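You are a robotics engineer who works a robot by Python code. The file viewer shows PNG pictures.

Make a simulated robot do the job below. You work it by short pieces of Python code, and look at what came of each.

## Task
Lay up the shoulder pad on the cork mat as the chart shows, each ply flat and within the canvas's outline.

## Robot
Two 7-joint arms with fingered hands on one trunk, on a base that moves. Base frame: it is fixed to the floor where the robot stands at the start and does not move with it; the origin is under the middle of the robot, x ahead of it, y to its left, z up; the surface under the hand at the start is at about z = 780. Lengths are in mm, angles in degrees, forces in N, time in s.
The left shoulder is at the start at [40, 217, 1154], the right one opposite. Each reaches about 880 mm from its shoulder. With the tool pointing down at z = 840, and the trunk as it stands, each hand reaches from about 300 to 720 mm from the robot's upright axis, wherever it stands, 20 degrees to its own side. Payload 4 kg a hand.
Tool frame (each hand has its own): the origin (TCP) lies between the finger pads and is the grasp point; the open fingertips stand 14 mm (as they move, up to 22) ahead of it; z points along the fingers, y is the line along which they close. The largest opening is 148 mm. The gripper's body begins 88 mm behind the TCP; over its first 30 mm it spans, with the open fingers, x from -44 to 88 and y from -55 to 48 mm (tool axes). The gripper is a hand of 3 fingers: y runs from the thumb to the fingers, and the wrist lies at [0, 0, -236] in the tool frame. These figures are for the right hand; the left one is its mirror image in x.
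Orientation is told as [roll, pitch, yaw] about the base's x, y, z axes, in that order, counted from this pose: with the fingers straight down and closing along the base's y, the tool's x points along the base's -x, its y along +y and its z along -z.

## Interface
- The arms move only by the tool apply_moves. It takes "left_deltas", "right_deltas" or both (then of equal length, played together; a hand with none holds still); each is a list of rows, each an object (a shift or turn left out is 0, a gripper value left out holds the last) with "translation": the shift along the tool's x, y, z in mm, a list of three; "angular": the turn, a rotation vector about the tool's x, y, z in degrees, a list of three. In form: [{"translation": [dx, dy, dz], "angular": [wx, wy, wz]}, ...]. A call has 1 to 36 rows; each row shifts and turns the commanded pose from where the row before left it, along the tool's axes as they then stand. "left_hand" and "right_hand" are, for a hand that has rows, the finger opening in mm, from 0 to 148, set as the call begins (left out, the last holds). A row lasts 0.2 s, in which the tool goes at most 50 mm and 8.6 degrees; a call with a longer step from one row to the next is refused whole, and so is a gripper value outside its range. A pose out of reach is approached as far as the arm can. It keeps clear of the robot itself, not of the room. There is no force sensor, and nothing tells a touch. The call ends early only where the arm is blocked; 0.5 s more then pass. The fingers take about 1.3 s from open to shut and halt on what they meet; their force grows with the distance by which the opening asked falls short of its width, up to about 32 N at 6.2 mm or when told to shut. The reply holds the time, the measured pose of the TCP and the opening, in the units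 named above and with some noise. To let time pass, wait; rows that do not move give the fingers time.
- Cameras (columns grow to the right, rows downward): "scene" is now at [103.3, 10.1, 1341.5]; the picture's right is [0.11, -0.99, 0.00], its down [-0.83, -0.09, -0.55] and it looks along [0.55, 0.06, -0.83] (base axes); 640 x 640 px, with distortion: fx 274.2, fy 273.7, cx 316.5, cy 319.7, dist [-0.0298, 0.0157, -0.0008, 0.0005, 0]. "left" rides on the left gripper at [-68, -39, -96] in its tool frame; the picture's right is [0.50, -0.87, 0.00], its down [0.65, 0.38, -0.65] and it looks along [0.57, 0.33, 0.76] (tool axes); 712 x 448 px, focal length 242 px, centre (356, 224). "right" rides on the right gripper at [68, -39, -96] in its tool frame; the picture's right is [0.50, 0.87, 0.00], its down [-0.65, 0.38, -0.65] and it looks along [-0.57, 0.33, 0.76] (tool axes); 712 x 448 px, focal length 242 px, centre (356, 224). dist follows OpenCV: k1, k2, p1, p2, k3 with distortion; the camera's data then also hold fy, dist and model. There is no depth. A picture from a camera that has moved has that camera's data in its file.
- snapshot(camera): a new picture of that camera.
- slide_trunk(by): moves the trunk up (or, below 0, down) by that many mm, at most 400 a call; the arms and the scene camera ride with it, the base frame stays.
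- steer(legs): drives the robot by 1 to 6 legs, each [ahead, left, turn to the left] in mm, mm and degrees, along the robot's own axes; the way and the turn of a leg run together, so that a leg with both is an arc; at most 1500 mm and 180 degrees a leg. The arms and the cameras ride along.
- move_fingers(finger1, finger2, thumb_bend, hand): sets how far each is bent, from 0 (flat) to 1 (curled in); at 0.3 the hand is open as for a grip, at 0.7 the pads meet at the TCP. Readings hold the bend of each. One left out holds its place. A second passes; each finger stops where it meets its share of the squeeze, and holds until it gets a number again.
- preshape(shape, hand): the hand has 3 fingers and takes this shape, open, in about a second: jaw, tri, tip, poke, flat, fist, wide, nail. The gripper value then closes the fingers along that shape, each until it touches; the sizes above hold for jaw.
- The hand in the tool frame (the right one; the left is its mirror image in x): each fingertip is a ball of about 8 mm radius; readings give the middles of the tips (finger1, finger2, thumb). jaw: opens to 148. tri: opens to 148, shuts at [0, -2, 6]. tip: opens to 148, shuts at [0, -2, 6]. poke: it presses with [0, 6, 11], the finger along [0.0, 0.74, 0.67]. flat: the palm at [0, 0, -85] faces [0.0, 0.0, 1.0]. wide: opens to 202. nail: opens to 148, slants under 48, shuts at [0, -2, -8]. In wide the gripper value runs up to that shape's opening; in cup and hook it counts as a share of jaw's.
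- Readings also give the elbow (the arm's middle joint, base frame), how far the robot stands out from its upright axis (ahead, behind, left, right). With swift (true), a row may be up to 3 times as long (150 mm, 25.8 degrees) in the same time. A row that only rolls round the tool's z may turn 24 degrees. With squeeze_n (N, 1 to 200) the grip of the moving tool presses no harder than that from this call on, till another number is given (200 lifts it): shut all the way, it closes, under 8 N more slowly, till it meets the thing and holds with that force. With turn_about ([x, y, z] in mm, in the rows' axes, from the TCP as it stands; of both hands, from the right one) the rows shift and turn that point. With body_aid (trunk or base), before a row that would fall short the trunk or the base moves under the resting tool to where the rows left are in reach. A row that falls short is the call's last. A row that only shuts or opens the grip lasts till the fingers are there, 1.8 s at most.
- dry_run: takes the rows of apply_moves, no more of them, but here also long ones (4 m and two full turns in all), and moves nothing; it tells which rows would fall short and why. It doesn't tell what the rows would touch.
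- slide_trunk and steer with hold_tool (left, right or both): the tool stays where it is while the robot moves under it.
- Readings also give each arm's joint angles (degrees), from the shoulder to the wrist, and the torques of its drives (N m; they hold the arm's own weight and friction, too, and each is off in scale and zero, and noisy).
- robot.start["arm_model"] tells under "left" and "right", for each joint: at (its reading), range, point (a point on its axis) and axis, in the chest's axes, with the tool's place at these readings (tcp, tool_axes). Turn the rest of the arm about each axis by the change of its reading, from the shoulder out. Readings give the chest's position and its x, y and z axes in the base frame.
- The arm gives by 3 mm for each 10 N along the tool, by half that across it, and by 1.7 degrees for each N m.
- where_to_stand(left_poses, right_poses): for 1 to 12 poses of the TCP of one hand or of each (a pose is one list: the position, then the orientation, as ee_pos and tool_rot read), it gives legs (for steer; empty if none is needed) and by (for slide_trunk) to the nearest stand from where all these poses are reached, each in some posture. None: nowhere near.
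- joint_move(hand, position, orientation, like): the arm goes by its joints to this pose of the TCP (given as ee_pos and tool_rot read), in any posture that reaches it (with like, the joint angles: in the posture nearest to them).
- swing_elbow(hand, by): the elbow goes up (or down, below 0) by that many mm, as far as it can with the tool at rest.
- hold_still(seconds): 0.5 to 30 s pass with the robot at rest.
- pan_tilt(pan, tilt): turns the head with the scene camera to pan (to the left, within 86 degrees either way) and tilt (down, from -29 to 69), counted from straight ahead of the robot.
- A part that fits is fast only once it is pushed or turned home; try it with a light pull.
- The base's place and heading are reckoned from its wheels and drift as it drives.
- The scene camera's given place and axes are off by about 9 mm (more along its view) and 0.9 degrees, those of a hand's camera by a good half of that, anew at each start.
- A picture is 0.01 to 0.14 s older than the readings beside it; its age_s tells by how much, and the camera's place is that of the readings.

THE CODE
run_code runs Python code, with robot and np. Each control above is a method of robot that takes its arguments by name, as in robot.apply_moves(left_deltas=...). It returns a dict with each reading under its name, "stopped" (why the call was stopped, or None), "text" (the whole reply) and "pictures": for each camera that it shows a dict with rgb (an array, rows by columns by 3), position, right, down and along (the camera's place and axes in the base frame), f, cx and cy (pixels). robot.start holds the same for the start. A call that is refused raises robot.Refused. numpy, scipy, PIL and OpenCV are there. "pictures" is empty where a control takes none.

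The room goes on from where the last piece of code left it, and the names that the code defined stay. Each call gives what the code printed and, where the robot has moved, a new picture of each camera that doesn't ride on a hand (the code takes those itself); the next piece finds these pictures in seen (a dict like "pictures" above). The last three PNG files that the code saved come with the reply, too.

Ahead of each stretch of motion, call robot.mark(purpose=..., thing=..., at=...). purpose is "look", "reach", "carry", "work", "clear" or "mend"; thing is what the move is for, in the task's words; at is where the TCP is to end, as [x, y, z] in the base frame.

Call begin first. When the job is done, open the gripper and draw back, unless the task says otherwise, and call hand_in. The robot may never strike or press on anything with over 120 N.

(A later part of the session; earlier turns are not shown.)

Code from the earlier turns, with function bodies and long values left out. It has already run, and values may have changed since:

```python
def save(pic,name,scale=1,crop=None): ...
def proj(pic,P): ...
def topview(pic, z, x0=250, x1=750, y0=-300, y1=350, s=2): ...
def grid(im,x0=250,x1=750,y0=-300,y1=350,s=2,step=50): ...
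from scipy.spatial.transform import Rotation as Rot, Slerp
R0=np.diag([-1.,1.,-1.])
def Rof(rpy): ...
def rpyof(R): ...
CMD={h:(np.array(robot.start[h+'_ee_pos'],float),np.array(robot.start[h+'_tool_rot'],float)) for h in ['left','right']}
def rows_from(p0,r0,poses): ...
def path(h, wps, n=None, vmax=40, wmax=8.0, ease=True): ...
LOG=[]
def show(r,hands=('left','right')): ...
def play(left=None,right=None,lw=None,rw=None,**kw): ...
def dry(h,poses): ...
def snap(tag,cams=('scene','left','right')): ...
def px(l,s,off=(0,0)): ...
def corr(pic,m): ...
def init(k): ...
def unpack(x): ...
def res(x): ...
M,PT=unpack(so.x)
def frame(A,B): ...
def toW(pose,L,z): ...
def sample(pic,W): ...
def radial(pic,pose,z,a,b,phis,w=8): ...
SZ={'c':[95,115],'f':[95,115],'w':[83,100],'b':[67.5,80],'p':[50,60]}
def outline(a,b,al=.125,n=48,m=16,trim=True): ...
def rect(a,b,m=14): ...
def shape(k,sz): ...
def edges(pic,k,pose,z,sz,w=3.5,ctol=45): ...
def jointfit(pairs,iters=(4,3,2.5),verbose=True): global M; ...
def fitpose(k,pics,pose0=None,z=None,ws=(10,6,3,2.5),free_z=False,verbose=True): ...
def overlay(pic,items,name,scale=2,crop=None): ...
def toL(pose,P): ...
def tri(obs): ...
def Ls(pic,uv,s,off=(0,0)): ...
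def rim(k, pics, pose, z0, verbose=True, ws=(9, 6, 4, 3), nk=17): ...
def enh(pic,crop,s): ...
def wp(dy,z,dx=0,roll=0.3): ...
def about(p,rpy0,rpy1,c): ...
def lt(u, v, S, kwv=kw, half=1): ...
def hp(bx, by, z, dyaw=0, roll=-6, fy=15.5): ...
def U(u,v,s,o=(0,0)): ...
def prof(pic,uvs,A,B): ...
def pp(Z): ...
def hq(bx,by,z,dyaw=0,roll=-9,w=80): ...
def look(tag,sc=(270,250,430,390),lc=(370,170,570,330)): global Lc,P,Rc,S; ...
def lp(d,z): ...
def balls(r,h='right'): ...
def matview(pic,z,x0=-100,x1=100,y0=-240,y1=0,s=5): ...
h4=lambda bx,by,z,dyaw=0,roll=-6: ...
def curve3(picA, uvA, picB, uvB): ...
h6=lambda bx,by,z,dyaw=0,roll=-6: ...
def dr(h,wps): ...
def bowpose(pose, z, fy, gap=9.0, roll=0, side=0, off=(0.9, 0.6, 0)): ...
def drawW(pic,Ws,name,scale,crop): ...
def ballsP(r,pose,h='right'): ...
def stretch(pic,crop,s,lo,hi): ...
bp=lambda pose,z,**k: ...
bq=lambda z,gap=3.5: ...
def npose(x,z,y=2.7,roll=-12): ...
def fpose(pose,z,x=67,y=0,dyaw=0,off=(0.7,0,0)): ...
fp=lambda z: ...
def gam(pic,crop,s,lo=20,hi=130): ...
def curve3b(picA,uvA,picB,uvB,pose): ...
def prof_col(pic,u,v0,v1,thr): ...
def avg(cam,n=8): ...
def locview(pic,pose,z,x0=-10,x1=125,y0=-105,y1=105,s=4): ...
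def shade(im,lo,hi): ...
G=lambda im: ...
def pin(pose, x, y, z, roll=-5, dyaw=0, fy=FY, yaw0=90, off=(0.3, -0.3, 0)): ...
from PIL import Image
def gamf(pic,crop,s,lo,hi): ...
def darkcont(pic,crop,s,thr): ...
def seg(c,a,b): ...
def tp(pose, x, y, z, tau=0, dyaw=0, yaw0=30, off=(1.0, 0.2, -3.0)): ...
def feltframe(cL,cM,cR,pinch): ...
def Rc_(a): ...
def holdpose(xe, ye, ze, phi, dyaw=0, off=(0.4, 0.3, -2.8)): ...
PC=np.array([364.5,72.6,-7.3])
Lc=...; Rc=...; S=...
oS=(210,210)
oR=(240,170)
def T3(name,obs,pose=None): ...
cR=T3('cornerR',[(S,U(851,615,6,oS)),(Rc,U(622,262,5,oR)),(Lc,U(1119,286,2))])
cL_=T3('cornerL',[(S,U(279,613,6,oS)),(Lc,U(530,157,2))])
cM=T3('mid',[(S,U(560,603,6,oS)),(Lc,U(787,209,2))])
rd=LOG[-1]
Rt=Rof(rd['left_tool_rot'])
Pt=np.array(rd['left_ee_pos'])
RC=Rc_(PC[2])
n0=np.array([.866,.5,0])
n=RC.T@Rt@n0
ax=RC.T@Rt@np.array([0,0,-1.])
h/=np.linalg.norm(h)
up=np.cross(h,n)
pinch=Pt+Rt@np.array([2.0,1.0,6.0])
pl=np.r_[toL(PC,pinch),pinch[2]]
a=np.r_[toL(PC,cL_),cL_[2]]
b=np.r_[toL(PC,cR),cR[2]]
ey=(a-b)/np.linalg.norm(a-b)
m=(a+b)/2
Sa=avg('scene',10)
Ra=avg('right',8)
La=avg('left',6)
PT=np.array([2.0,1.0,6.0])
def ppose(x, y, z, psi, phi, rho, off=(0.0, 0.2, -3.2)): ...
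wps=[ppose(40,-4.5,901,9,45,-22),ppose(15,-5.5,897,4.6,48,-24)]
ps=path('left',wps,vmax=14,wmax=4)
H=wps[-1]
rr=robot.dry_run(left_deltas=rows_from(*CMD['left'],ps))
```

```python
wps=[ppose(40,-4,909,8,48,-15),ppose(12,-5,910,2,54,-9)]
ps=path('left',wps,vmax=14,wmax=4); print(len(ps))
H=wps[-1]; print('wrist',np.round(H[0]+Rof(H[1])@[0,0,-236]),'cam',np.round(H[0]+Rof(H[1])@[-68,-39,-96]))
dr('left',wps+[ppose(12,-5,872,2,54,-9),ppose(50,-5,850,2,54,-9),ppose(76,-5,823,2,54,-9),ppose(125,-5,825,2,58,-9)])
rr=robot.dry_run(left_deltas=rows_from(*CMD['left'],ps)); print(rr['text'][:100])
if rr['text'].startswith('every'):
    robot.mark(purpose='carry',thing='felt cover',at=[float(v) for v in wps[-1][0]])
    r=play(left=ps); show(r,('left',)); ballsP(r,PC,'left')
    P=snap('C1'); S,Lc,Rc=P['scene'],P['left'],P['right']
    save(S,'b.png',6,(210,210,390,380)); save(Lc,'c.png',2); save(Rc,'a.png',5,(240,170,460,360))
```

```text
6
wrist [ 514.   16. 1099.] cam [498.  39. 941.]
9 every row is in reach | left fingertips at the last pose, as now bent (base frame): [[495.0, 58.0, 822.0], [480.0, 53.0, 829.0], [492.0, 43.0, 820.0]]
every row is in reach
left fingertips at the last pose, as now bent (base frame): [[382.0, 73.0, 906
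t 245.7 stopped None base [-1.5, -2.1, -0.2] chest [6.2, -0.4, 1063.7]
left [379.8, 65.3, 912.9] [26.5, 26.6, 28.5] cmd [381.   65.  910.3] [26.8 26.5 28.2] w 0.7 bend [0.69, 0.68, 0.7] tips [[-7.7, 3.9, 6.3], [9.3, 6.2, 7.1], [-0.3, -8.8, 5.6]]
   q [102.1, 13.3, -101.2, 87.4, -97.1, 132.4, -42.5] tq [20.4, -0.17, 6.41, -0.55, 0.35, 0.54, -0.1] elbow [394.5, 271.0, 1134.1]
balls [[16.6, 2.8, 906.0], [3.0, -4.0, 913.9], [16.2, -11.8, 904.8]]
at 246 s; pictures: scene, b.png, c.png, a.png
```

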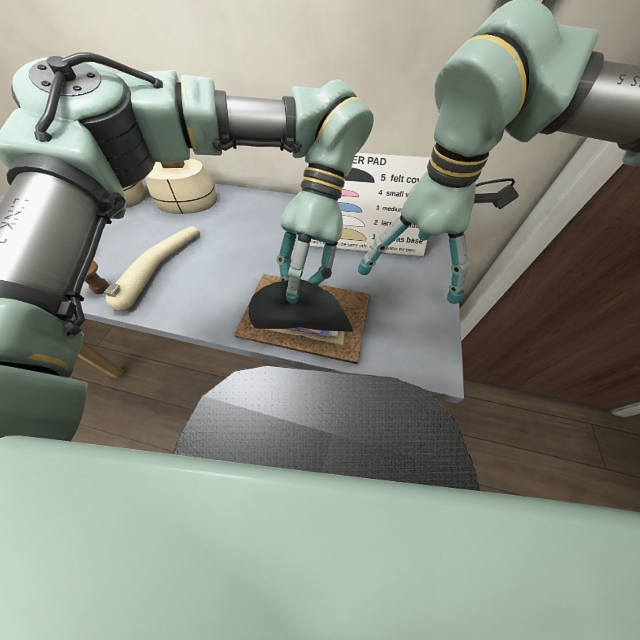

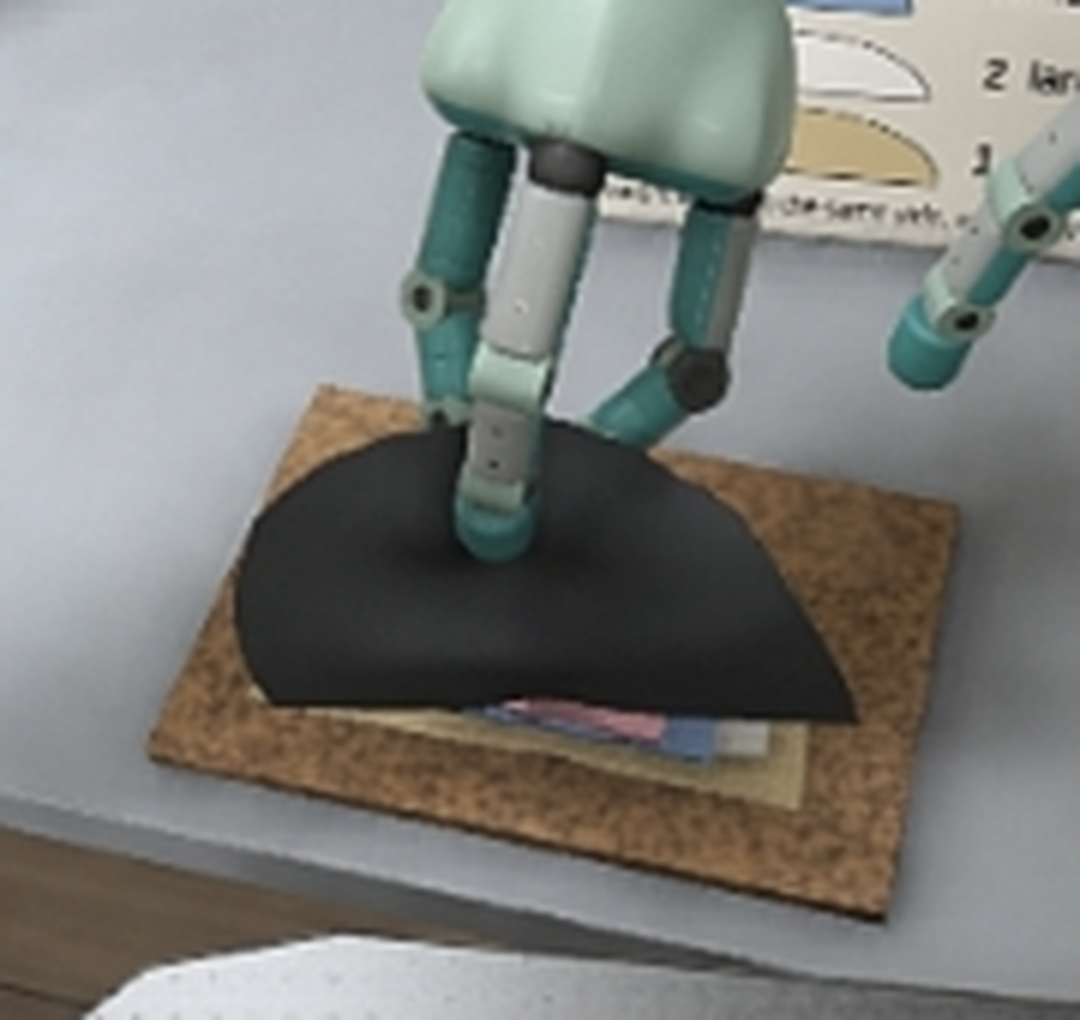

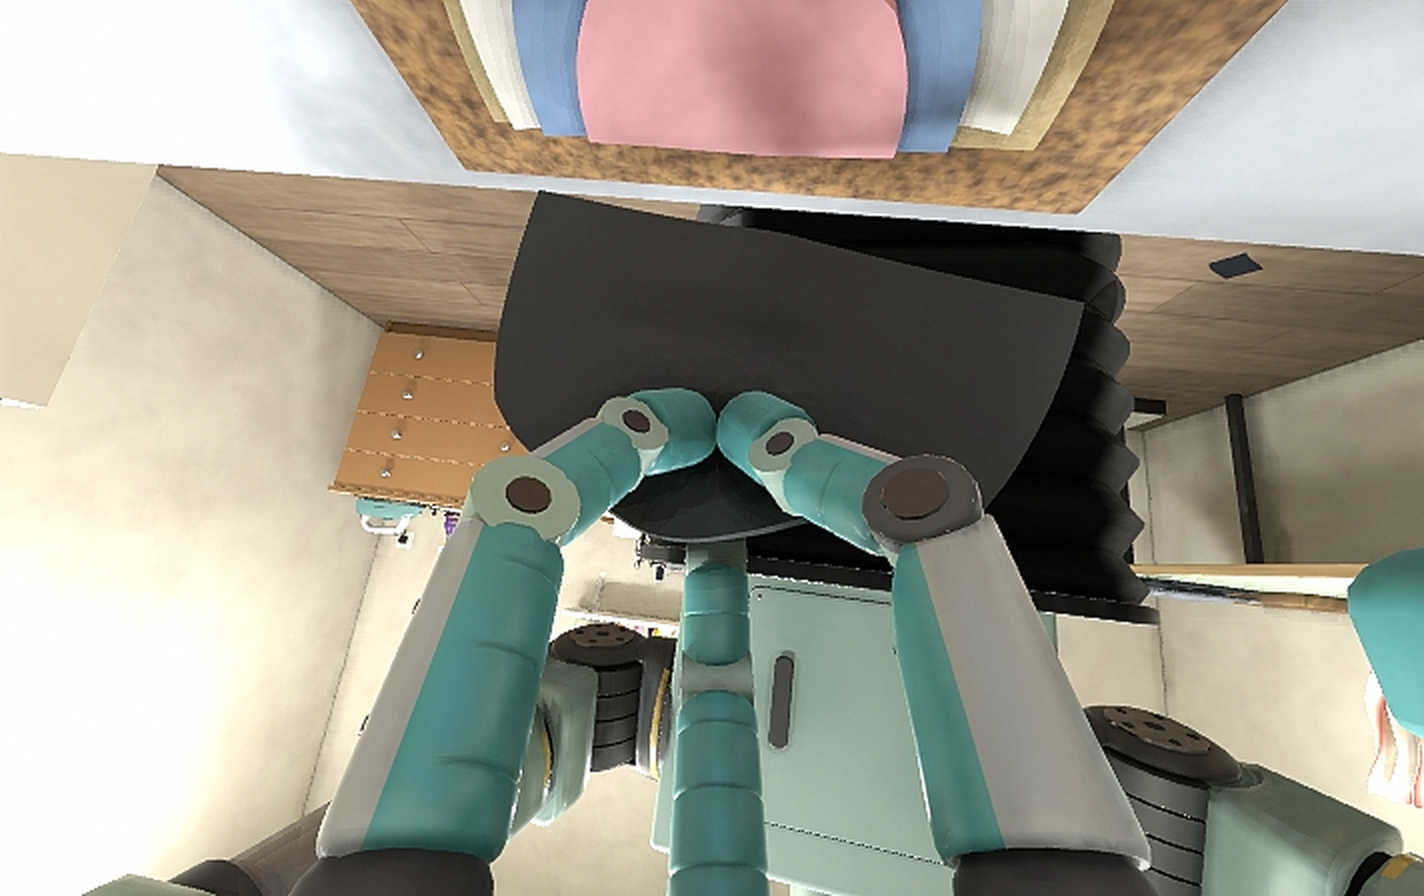

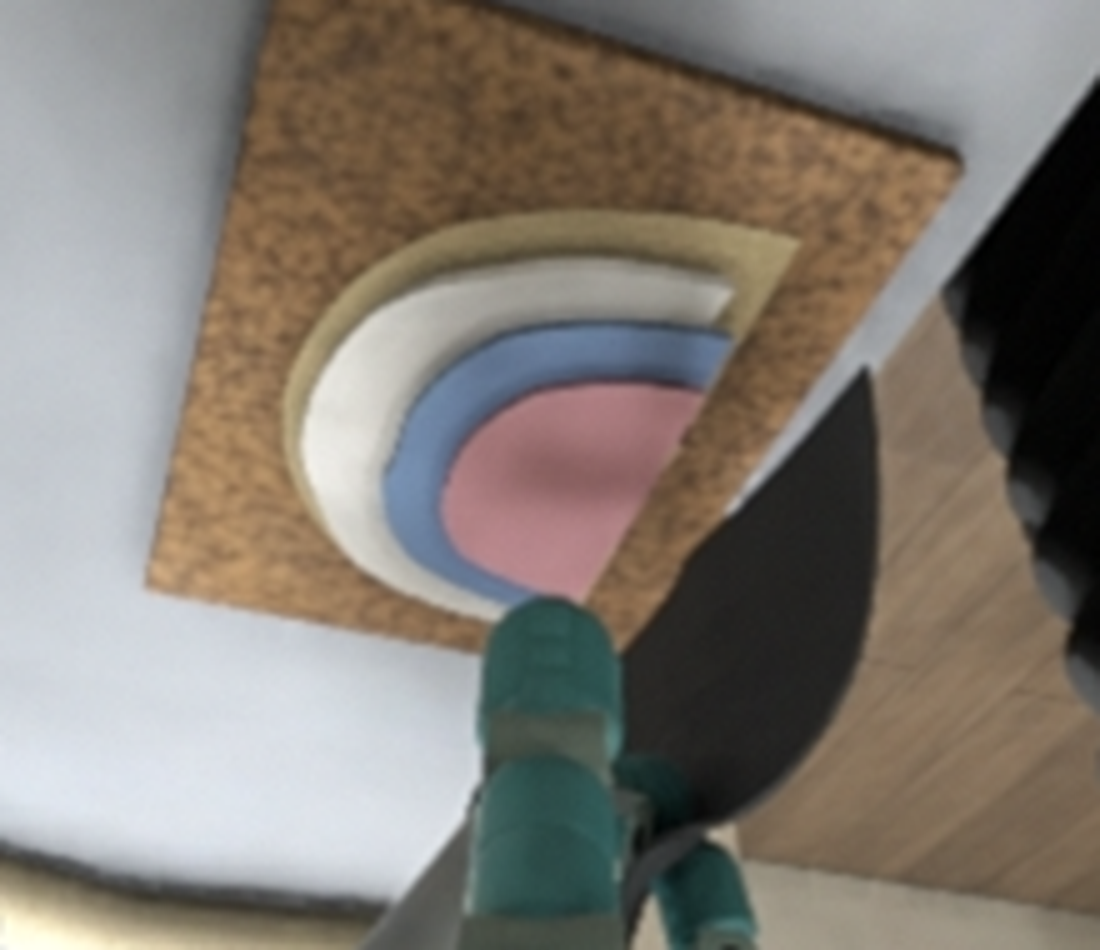

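```python
cR=T3('cornerR',[(S,U(860,723,6,oS)),(Rc,U(868,362,5,oR)),(Lc,U(1084,302,2))])
cL_=T3('cornerL',[(S,U(274,705,6,oS)),(Lc,U(539,191,2))])
cM=T3('mid',[(S,U(555,697,6,oS)),(Lc,U(783,233,2)),(Rc,U(693,553,5,oR))])
def report():
    rd=LOG[-1]; Rt=Rof(rd['left_tool_rot']); Pt=np.array(rd['left_ee_pos'])
    pinch=Pt+Rt@PT; pl=np.r_[toL(PC,pinch),pinch[2]]; print('pinch',pl.round(1))
    a=np.r_[toL(PC,cL_),cL_[2]]; b=np.r_[toL(PC,cR),cR[2]]; ey=(a-b)/np.linalg.norm(a-b); print(np.linalg.norm(a-b).round(1),'incl',np.degrees(np.arcsin(ey[2])).round(1),'yaw',np.degrees(np.arctan2(-ey[0],ey[1])).round(1),'ey tool',(Rt.T@RC@ey).round(3))
    m=(a+b)/2; print('mid of corners',m.round(1),'pinch lateral offset from centre',((pl-m)@ey).round(1),'dist to mid',np.linalg.norm(pl-np.r_[toL(PC,cM),cM[2]]).round(1))
report()
T3('canvas L corner',[(Lc,U(493,121,2)),(S,U(248,694,6,oS))])
T3('canvas R corner',[(Lc,U(1036,150,2)),(S,U(801,810,6,oS)),(Rc,U(802,241,5,oR))])
T3('pink R corner',[(Lc,U(894,158,2)),(S,U(664,738,6,oS)),(Rc,U(703,395,5,oR))])
T3('mat near R',[(Lc,U(1079,213,2)),(S,U(887,912,6,oS)),(Rc,U(961,172,5,oR))])
```

```text
cornerR [   2.2 -108.3  847.4] [352.9 -35.1 847.4] [0.2, 1.7, 3.7]
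cornerL [ -9.8  77.1 808.7] [364.6 150.3 808.7] [0.0, 0.1]
mid [  1.3 -15.1 830.7] [363.9  57.5 830.7] [0.3, 4.1, 1.9]
pinch [ 10.8  -4.7 909.4]
189.8 incl -11.8 yaw 3.7 ey tool [-0.56  0.77  0.33]
mid of corners [ -3.8 -15.6 828. ] pinch lateral offset from centre -6.9 dist to mid 79.9
canvas L corner [  2.2  94.1 790.3] [378.7 165.6 790.3] [0.7, 0.2]
canvas R corner [  1.6 -95.5 791.3] [354.  -22.4 791.3] [4.0, 0.4, 1.3]
pink R corner [  9.6 -47.9 805.3] [367.9  23.8 805.3] [2.6, 0.4, 1.1]
mat near R [ -26.7 -127.5  789.7] [321.8 -50.4 789.7] [3.3, 0.6, 1.6]
at 246 s; pictures: none, as the robot has not moved
```

```python
wps=[ppose(12,-5.5,903,2,53,-17),ppose(12,-6.5,891,2,52,-23)]
RR=(Rot.from_euler('x',15,degrees=True)*Rot.from_euler('z',72,degrees=True)).as_euler('xyz',degrees=True)
RW=(np.array([432.,-170,930]),RR)
print('right wrist',np.round(RW[0]+Rof(RR)@[0,0,-236]),'f2',np.round(RW[0]+Rof(RR)@[-71,41,6]),'f1',np.round(RW[0]+Rof(RR)@[71,41,6]),'th',np.round(RW[0]+Rof(RR)@[0,-82,6]))
H=wps[-1]; print('wrist',np.round(H[0]+Rof(H[1])@[0,0,-236]),'cam',np.round(H[0]+Rof(H[1])@[-68,-39,-96]))
n=6; pl_=path('left',wps,n=n); pr_=path('right',[RW],n=4); pr_=pr_+[pr_[-1]]*2
rr=robot.dry_run(left_deltas=rows_from(*CMD['left'],pl_),right_deltas=rows_from(*CMD['right'],pr_)); print(rr['text'][:400])
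if rr['text'].startswith('every'):
    robot.mark(purpose='carry',thing='felt cover',at=[float(v) for v in wps[-1][0]])
    r=play(left=pl_,right=pr_); show(r); ballsP(r,PC,'left')
    P=snap('C2'); S,Lc,Rc=P['scene'],P['left'],P['right']
    save(S,'b.png',6,(210,210,390,380)); save(Lc,'c.png',2); save(Rc,'a.png',5,(240,130,460,320))
    dr('left',[ppose(13,-6.5,872,2,52,-23),ppose(50,-6.5,850,2,52,-23),ppose(76,-6.5,823,2,52,-23),ppose(125,-6.5,826,2,60,-15)])
```

```text
right wrist [ 432. -231. 1158.] f2 [415. -91. 945.] f1 [ 371. -221.  910.] th [ 510. -193.  918.]
wrist [ 505.  -42. 1062.] cam [493.  14. 912.]
every row is in reach
left fingertips at the last pose, as now bent (base frame): [[383.0, 71.0, 888.0], [368.0, 66.0, 895.0], [378.0, 57.0, 884.0]]
right fingertips at the last pose, as now bent (base frame): [[370.0, -221.0, 912.0], [414.0, -90.0, 947.0], [509.0, -192.0, 920.0]]
t 248.5 stopped None base [-1.5, -2.1, -0.2] chest [6.0, -1.2, 1063.7]
left [379.8, 60.6, 893.9] [38.1, 21.9, 24.3] cmd [380.5  62.1 890.8] [38.4 22.3 24.5] w 0.7 bend [0.69, 0.68, 0.7] tips [[-7.7, 3.9, 6.3], [9.3, 6.2, 7.1], [-0.3, -8.8, 5.6]]
   q [104.8, 2.8, -112.0, 82.7, -101.0, 138.1, -52.0] tq [19.43, 1.43, 5.99, -0.82, 0.31, 0.51, -0.05] elbow [398.7, 206.6, 1145.9]
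right [431.0, -168.8, 930.6] [4.7, -14.3, 71.2] cmd [ 432. -170.  930.] [  4.7 -14.2  71.4] w 147.1 bend [0.3, 0.3, 0.3] tips [[70.9, 40.4, 6.4], [-71.4, 40.5, 5.9], [-0.4, -82.0, 5.8]]
   q [95.8, 48.6, -78.7, 116.2, -108.5, 106.9, 53.8] tq [15.58, -1.27, 8.66, 0.37, 0.01, -0.38, 0.2] elbow [300.3, -472.9, 1096.3]
balls [[18.3, -0.8, 888.7], [3.9, -6.9, 895.7], [15.6, -14.7, 884.7]]
5 every row is in reach | left fingertips at the last pose, as now bent (base frame): [[495.0, 57.0, 824.0], [479.0, 52.0, 829.0], [491.0, 42.0, 821.0]]
at 248 s; pictures: scene, b.png, c.png, a.png
```

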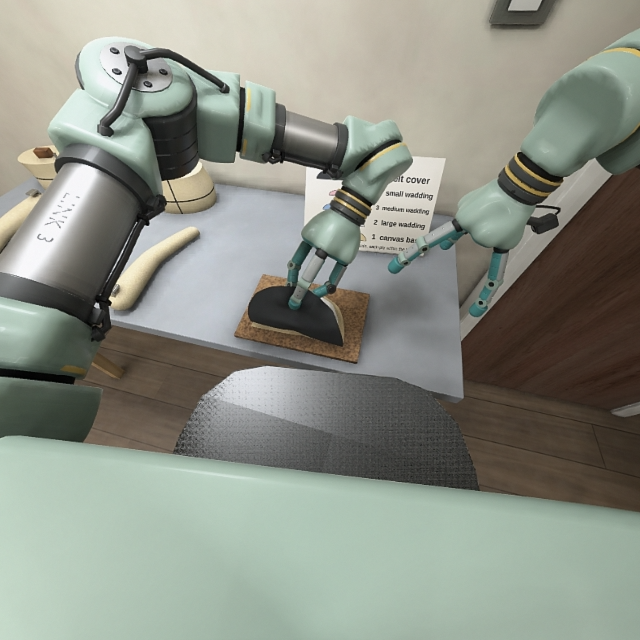

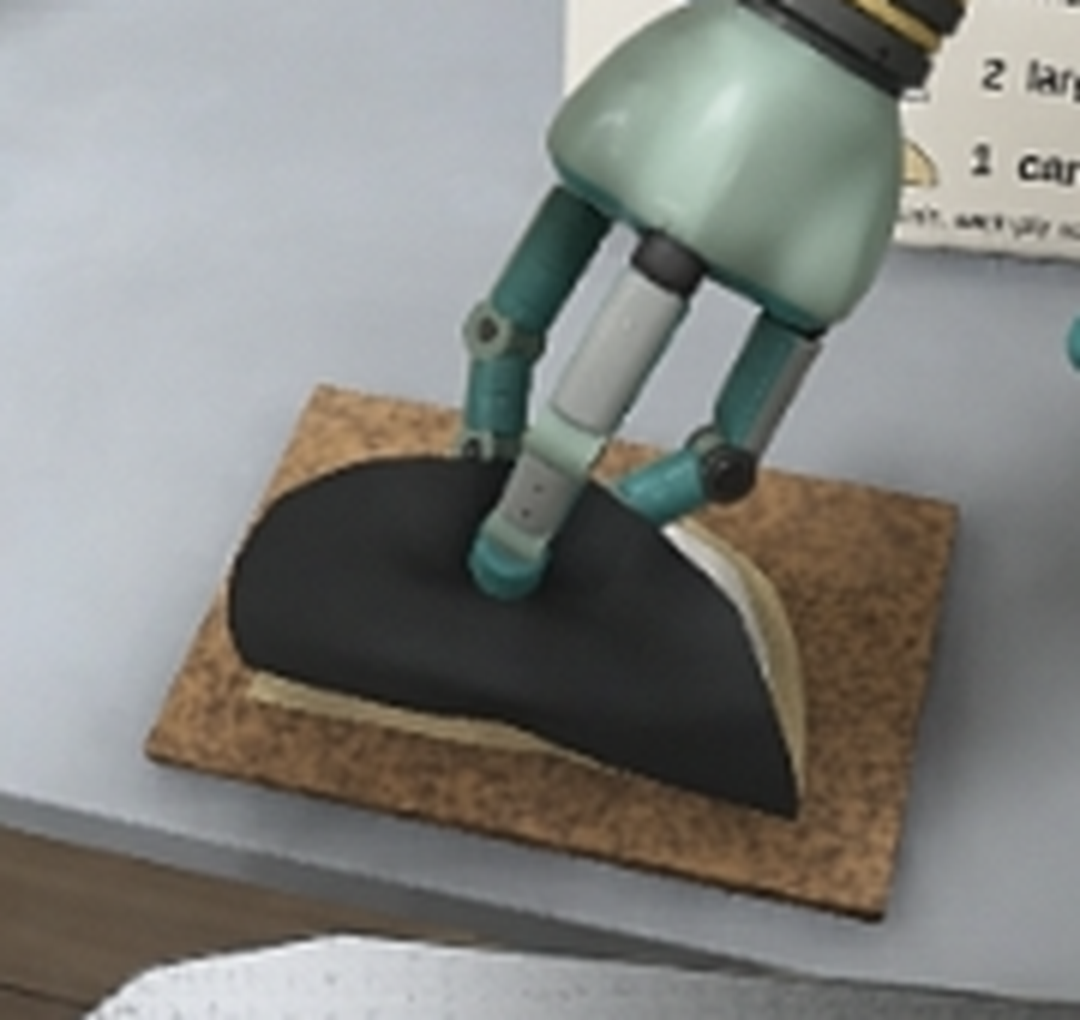

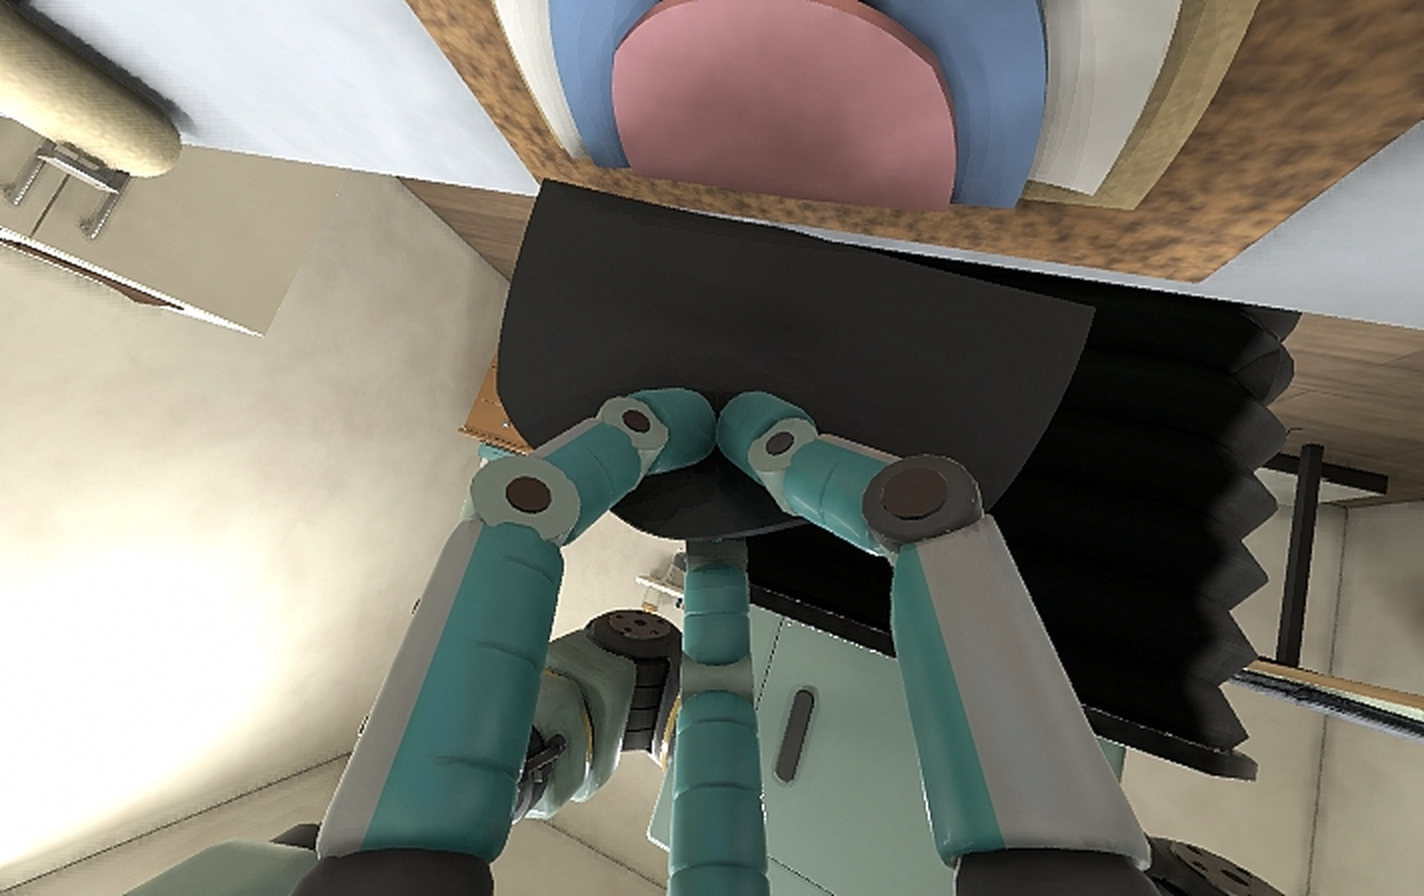

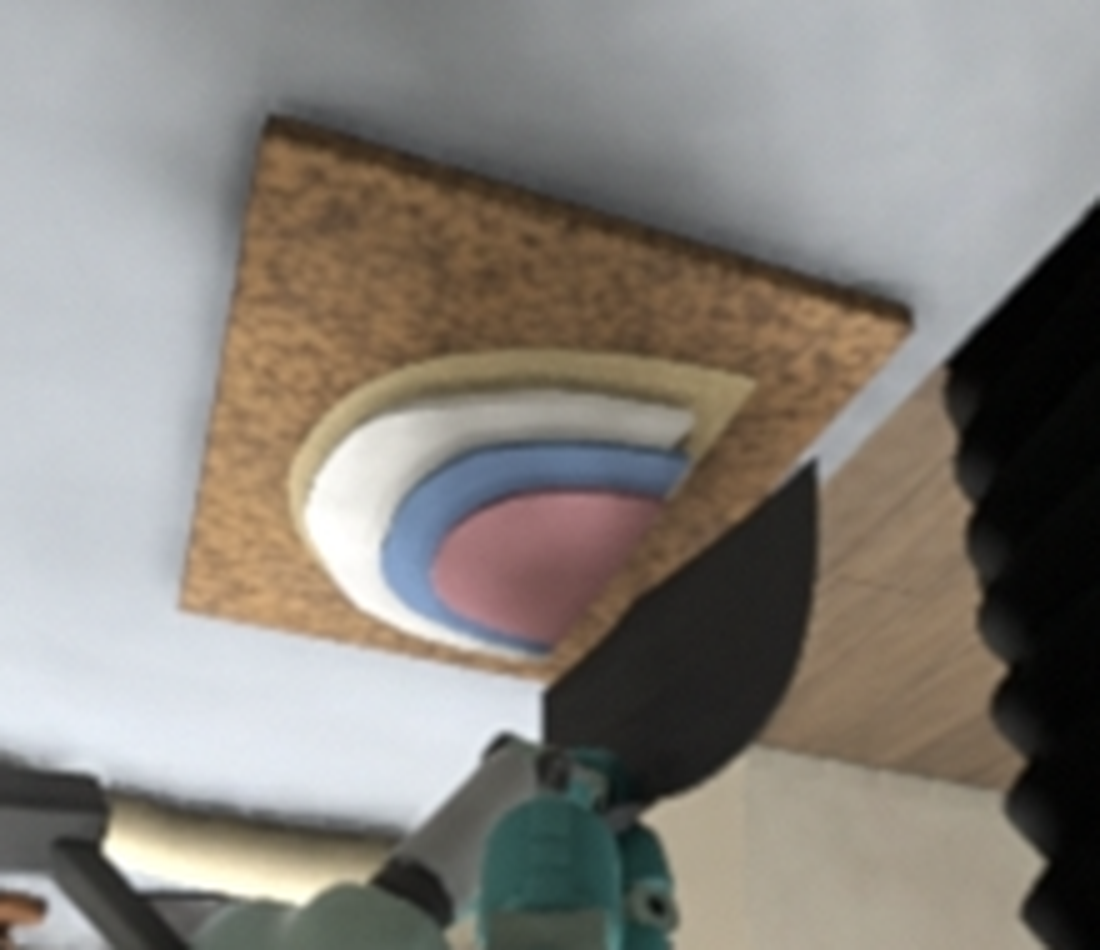

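```python
oR=(240,130)
cR=T3('cornerR',[(S,U(797,822,6,oS)),(Rc,U(816,459,5,oR)),(Lc,U(1096,307,2))])
T3('cornerR SR',[(S,U(797,822,6,oS)),(Rc,U(816,459,5,oR))])
cL_=T3('cornerL',[(S,U(243,664,6,oS)),(Lc,U(544,179,2)),(Rc,U(541,692,5,oR))])
cM=T3('mid',[(S,U(510,722,6,oS)),(Lc,U(795,230,2)),(Rc,U(637,598,5,oR))])
report()
T3('canvas R corner',[(Lc,U(1137,209,2)),(S,U(801,810,6,oS)),(Rc,U(757,379,5,oR))])
T3('canvas R corner SR',[(S,U(801,810,6,oS)),(Rc,U(757,379,5,oR))])
```

```text
cornerR [-15.2 -97.2 813.1] [337.1 -21.8 813.1] [0.8, 0.7, 4.2]
cornerR SR [-16.  -96.  813.3] [336.4 -20.6 813.3] [0.1, 0.1]
cornerL [  3.   91.8 807.3] [379.1 163.3 807.3] [0.5, 0.8, 0.3]
mid [ -0.8  -3.3 811.9] [363.3  69.4 811.9] [1.5, 5.0, 0.3]
pinch [ 11.5  -7.9 890.8]
190.0 incl -1.8 yaw -5.5 ey tool [-0.57  0.75  0.34]
mid of corners [ -6.1  -2.7 810.2] pinch lateral offset from centre -6.0 dist to mid 80.1
canvas R corner [  0.9 -96.9 791.4] [353.1 -23.7 791.4] [2.6, 0.5, 0.2]
canvas R corner SR [  0.6 -96.1 791.1] [352.9 -22.8 791.1] [0.1, 0.1]
at 248 s; pictures: none, as the robot has not moved
```

```python
OFF=(-0.3,1.5,-3.0)
pp=lambda x,z,y=-5.8,psi=6,phi=52,rho=-23: ppose(x,y,z,psi,phi,rho,OFF)
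wps=[pp(15,877),pp(28,872),pp(42.5,866),pp(57,855),pp(67.5,840.5),pp(74,826)]
ps=path('left',wps,vmax=9,wmax=3); print(len(ps))
rr=robot.dry_run(left_deltas=rows_from(*CMD['left'],ps)); print(rr['text'][:300])
if rr['text'].startswith('every'):
    robot.mark(purpose='carry',thing='felt cover',at=[float(v) for v in wps[-1][0]])
    r=play(left=ps); show(r,('left',)); ballsP(r,PC,'left')
    P=snap('C3'); S,Lc,Rc=P['scene'],P['left'],P['right']
    save(S,'b.png',7,(225,230,385,380)); save(Lc,'c.png',2); save(Rc,'a.png',6,(250,140,440,310))
```

```text
11
every row is in reach
left fingertips at the last pose, as now bent (base frame): [[444.0, 65.0, 824.0], [429.0, 60.0, 831.0], [439.0, 51.0, 819.0]]
t 251.0 stopped None base [-1.5, -2.1, -0.2] chest [4.7, -2.5, 1063.8]
left [441.4, 56.3, 827.9] [38.4, 22.2, 28.2] cmd [442.   56.6 826. ] [38.4 22.3 28.5] w 0.7 bend [0.69, 0.68, 0.7] tips [[-7.7, 3.9, 6.3], [9.3, 6.2, 7.1], [-0.3, -8.8, 5.6]]
   q [98.2, -4.4, -122.3, 59.7, -102.8, 137.9, -66.3] tq [20.89, 0.79, 4.73, -1.17, 0.13, 0.36, 0.0] elbow [398.0, 165.2, 1102.1]
balls [[79.3, 2.9, 822.7], [65.4, -4.2, 829.8], [77.5, -11.2, 818.7]]
at 251 s; pictures: scene, b.png, c.png, a.png
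```

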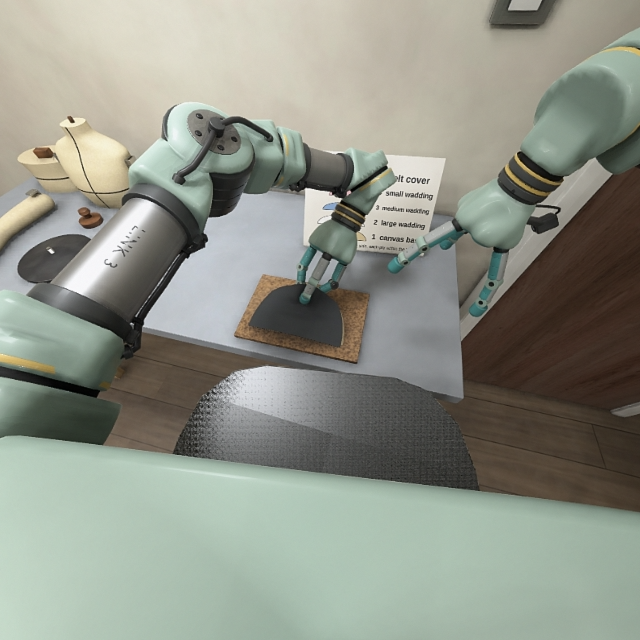

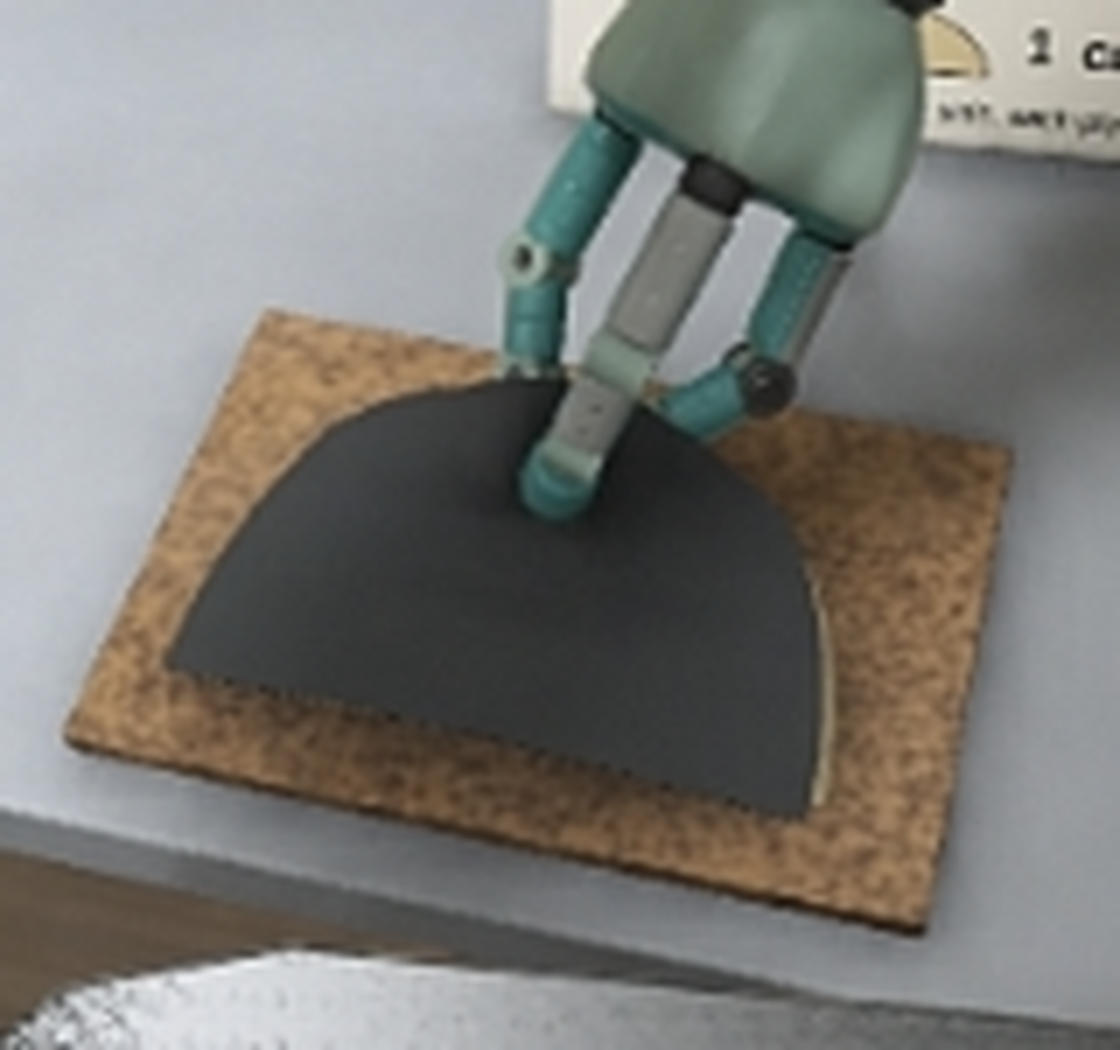

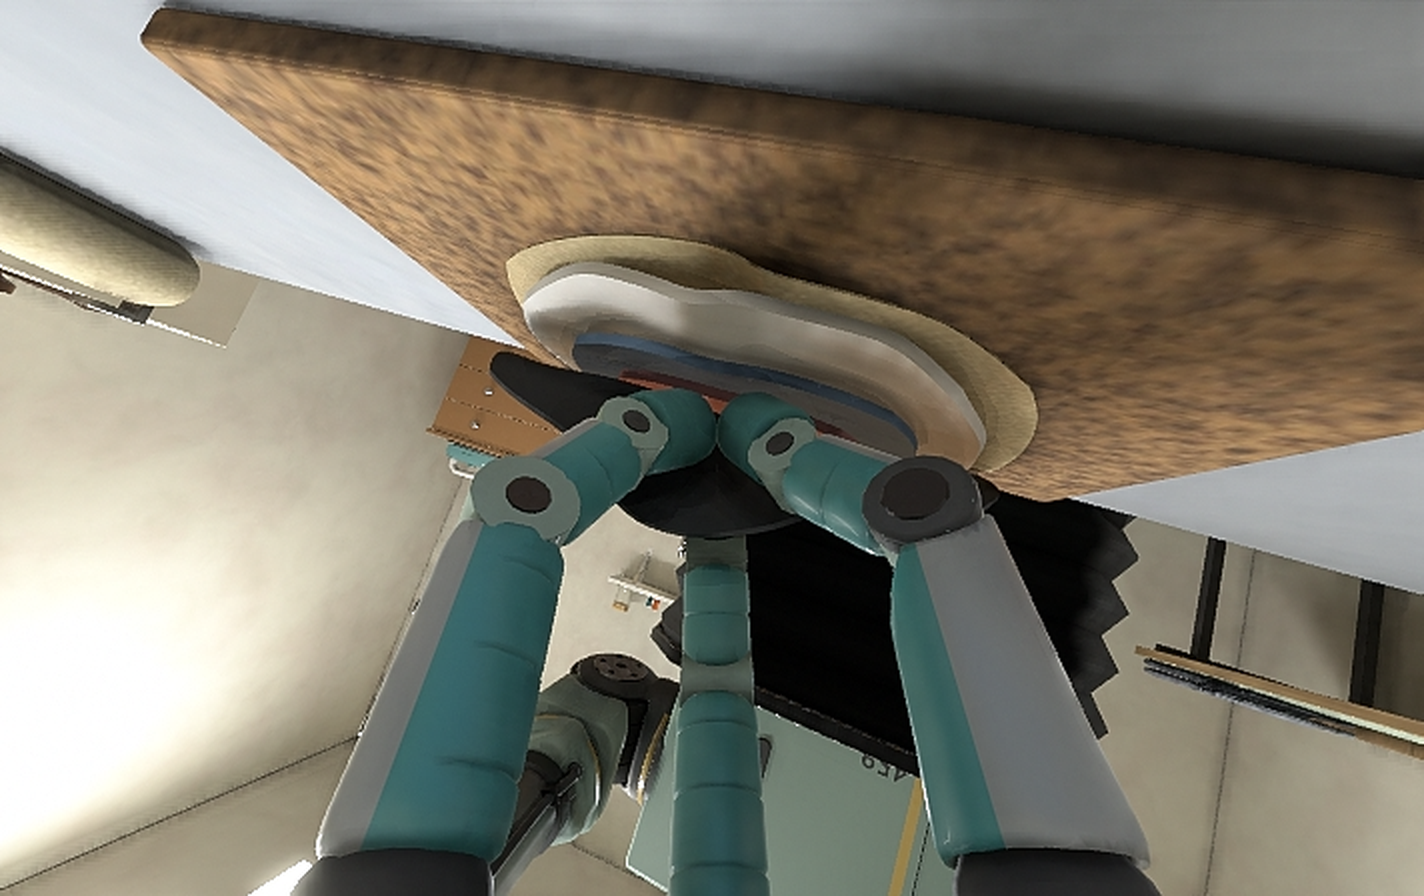

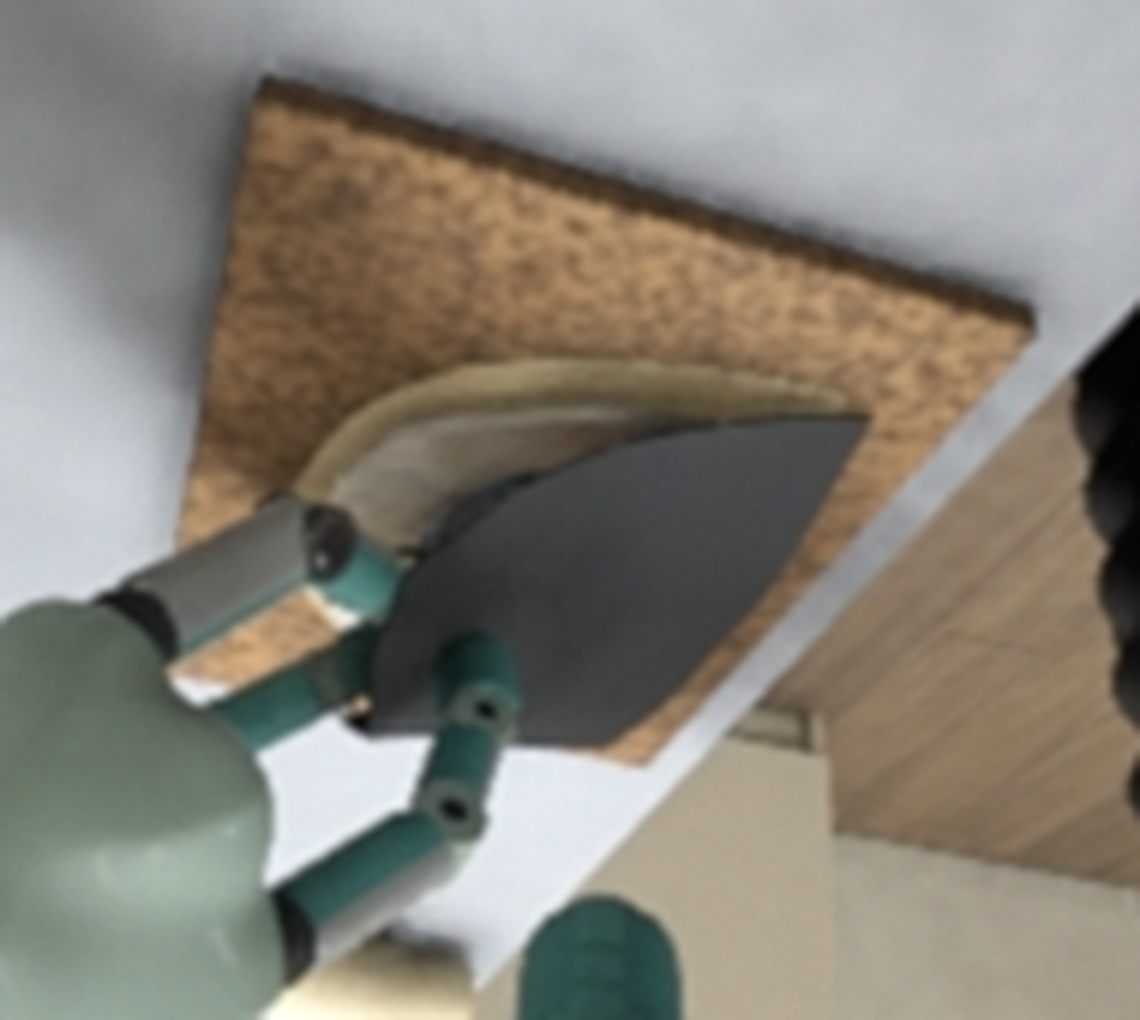

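```python
oS=(225,230); oR=(250,140)
cR=T3('cornerR',[(S,U(809,820,7,oS)),(Rc,U(871,416,6,oR))])
cL_=T3('cornerL',[(S,U(166,664,7,oS)),(Rc,U(605,745,6,oR))])
print(curve3b(S,[U(*p,7,oS) for p in [(166,664),(270,687),(380,711),(490,734),(600,764),(700,792),(809,820)]],Rc,[U(*p,6,oR) for p in [(605,745),(660,700),(715,645),(765,588),(805,525),(840,465),(871,416)]],PC).round(1))
T3('mat near R',[(S,U(927,927,7,oS)),(Rc,U(1036,328,6,oR))])
Sa=avg('scene',12); Ra=avg('right',10)
def u8(p): q=dict(p); q['rgb']=np.clip(p['rgb'],0,255).astype(np.uint8); return q
L0=outline(*SZ['c'],n=60,m=40)[0]
drawW(u8(Sa),[toW(PC,L0,792)],'a.png',9,(235,270,360,360)); drawW(u8(Ra),[toW(PC,L0,792)],'b.png',8,(285,185,410,280))
```

```text
cornerR [ -6.5 -91.9 792.8] [346.4 -17.7 792.8] [0.4, 0.5]
cornerL [ -1.9  95.9 796.6] [374.8 168.  796.6] [0.9, 0.9]
[[ -0.7  96.8 797.6   7. ]
 [ -3.2  63.9 801.    0.2]
 [ -5.   30.6 803.4   0.4]
 [ -5.9  -1.5 804.7   0.3]
 [ -7.4 -33.  803.1   0.1]
 [ -7.1 -61.  798.3   0.2]
 [ -6.4 -91.5 793.7   0.1]]
mat near R [ -28.5 -128.3  788.1] [320.  -51.  788.1] [0.2, 0.3]
at 251 s; pictures: a.png, b.png
```

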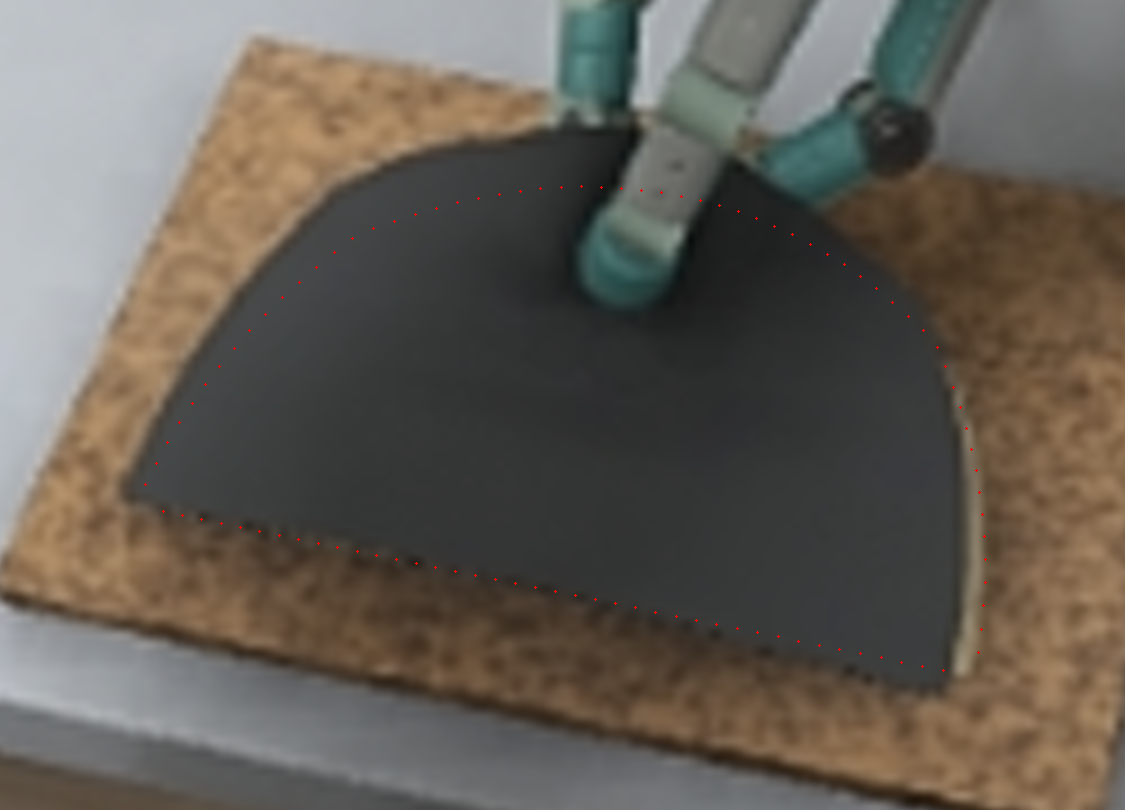

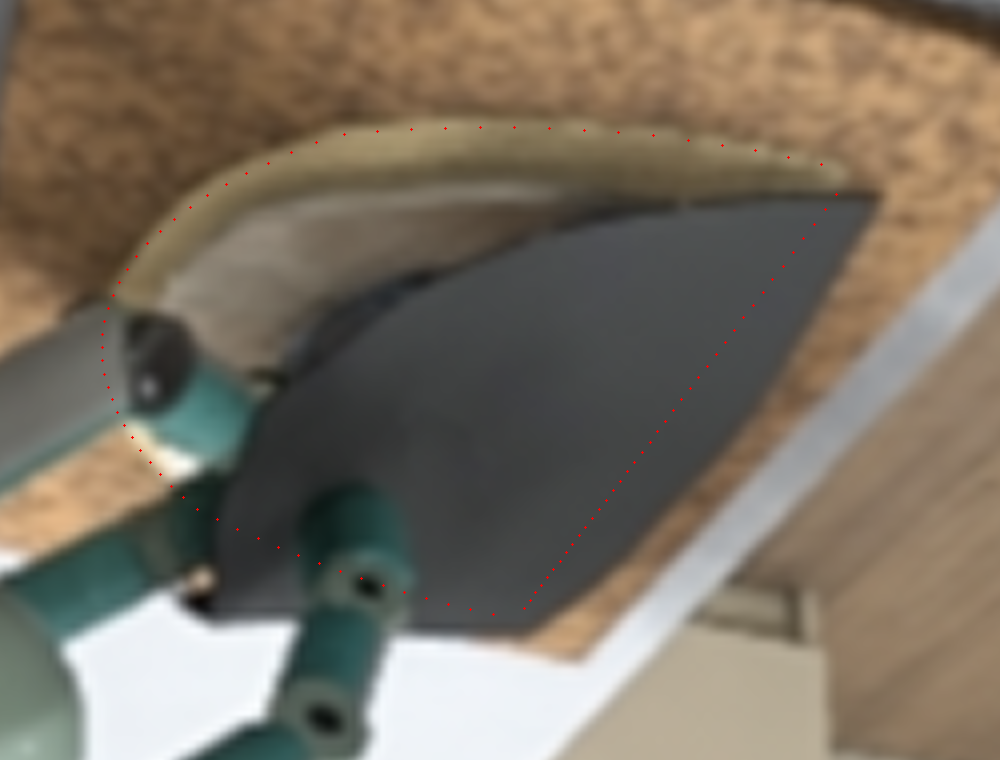

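```python
wps=[pp(80.5,824.5,y=-8.0,psi=8.5)]
ps=path('left',wps,n=4)
rr=robot.dry_run(left_deltas=rows_from(*CMD['left'],ps)); print(rr['text'][:300])
if rr['text'].startswith('every'):
    robot.mark(purpose='carry',thing='felt cover',at=[float(v) for v in wps[-1][0]])
    r=play(left=ps); show(r,('left',)); ballsP(r,PC,'left')
    P=snap('C4'); S,Lc,Rc=P['scene'],P['left'],P['right']
    Sa=avg('scene',12); Ra=avg('right',10)
    drawW(u8(Sa),[toW(PC,L0,792)],'a.png',9,(235,270,360,360)); drawW(u8(Ra),[toW(PC,L0,792)],'b.png',8,(285,185,410,280)); save(Lc,'c.png',2)
```

```text
every row is in reach
left fingertips at the last pose, as now bent (base frame): [[450.0, 62.0, 822.0], [435.0, 56.0, 829.0], [446.0, 48.0, 818.0]]
t 252.0 stopped None base [-1.5, -2.1, -0.2] chest [4.7, -2.5, 1063.8]
left [447.4, 53.0, 826.7] [38.5, 22.4, 30.9] cmd [448.3  53.8 824.5] [38.4 22.3 31. ] w 0.7 bend [0.69, 0.68, 0.7] tips [[-7.7, 3.9, 6.3], [9.3, 6.2, 7.1], [-0.3, -8.8, 5.6]]
   q [97.5, -5.4, -123.4, 55.5, -102.2, 139.2, -67.8] tq [20.91, 0.5, 4.23, -1.78, 0.17, 0.51, -0.06] elbow [399.8, 157.1, 1096.8]
balls [[85.3, 0.4, 821.5], [71.7, -7.3, 828.7], [84.1, -13.7, 817.5]]
at 252 s; pictures: scene, a.png, b.png, c.png
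```

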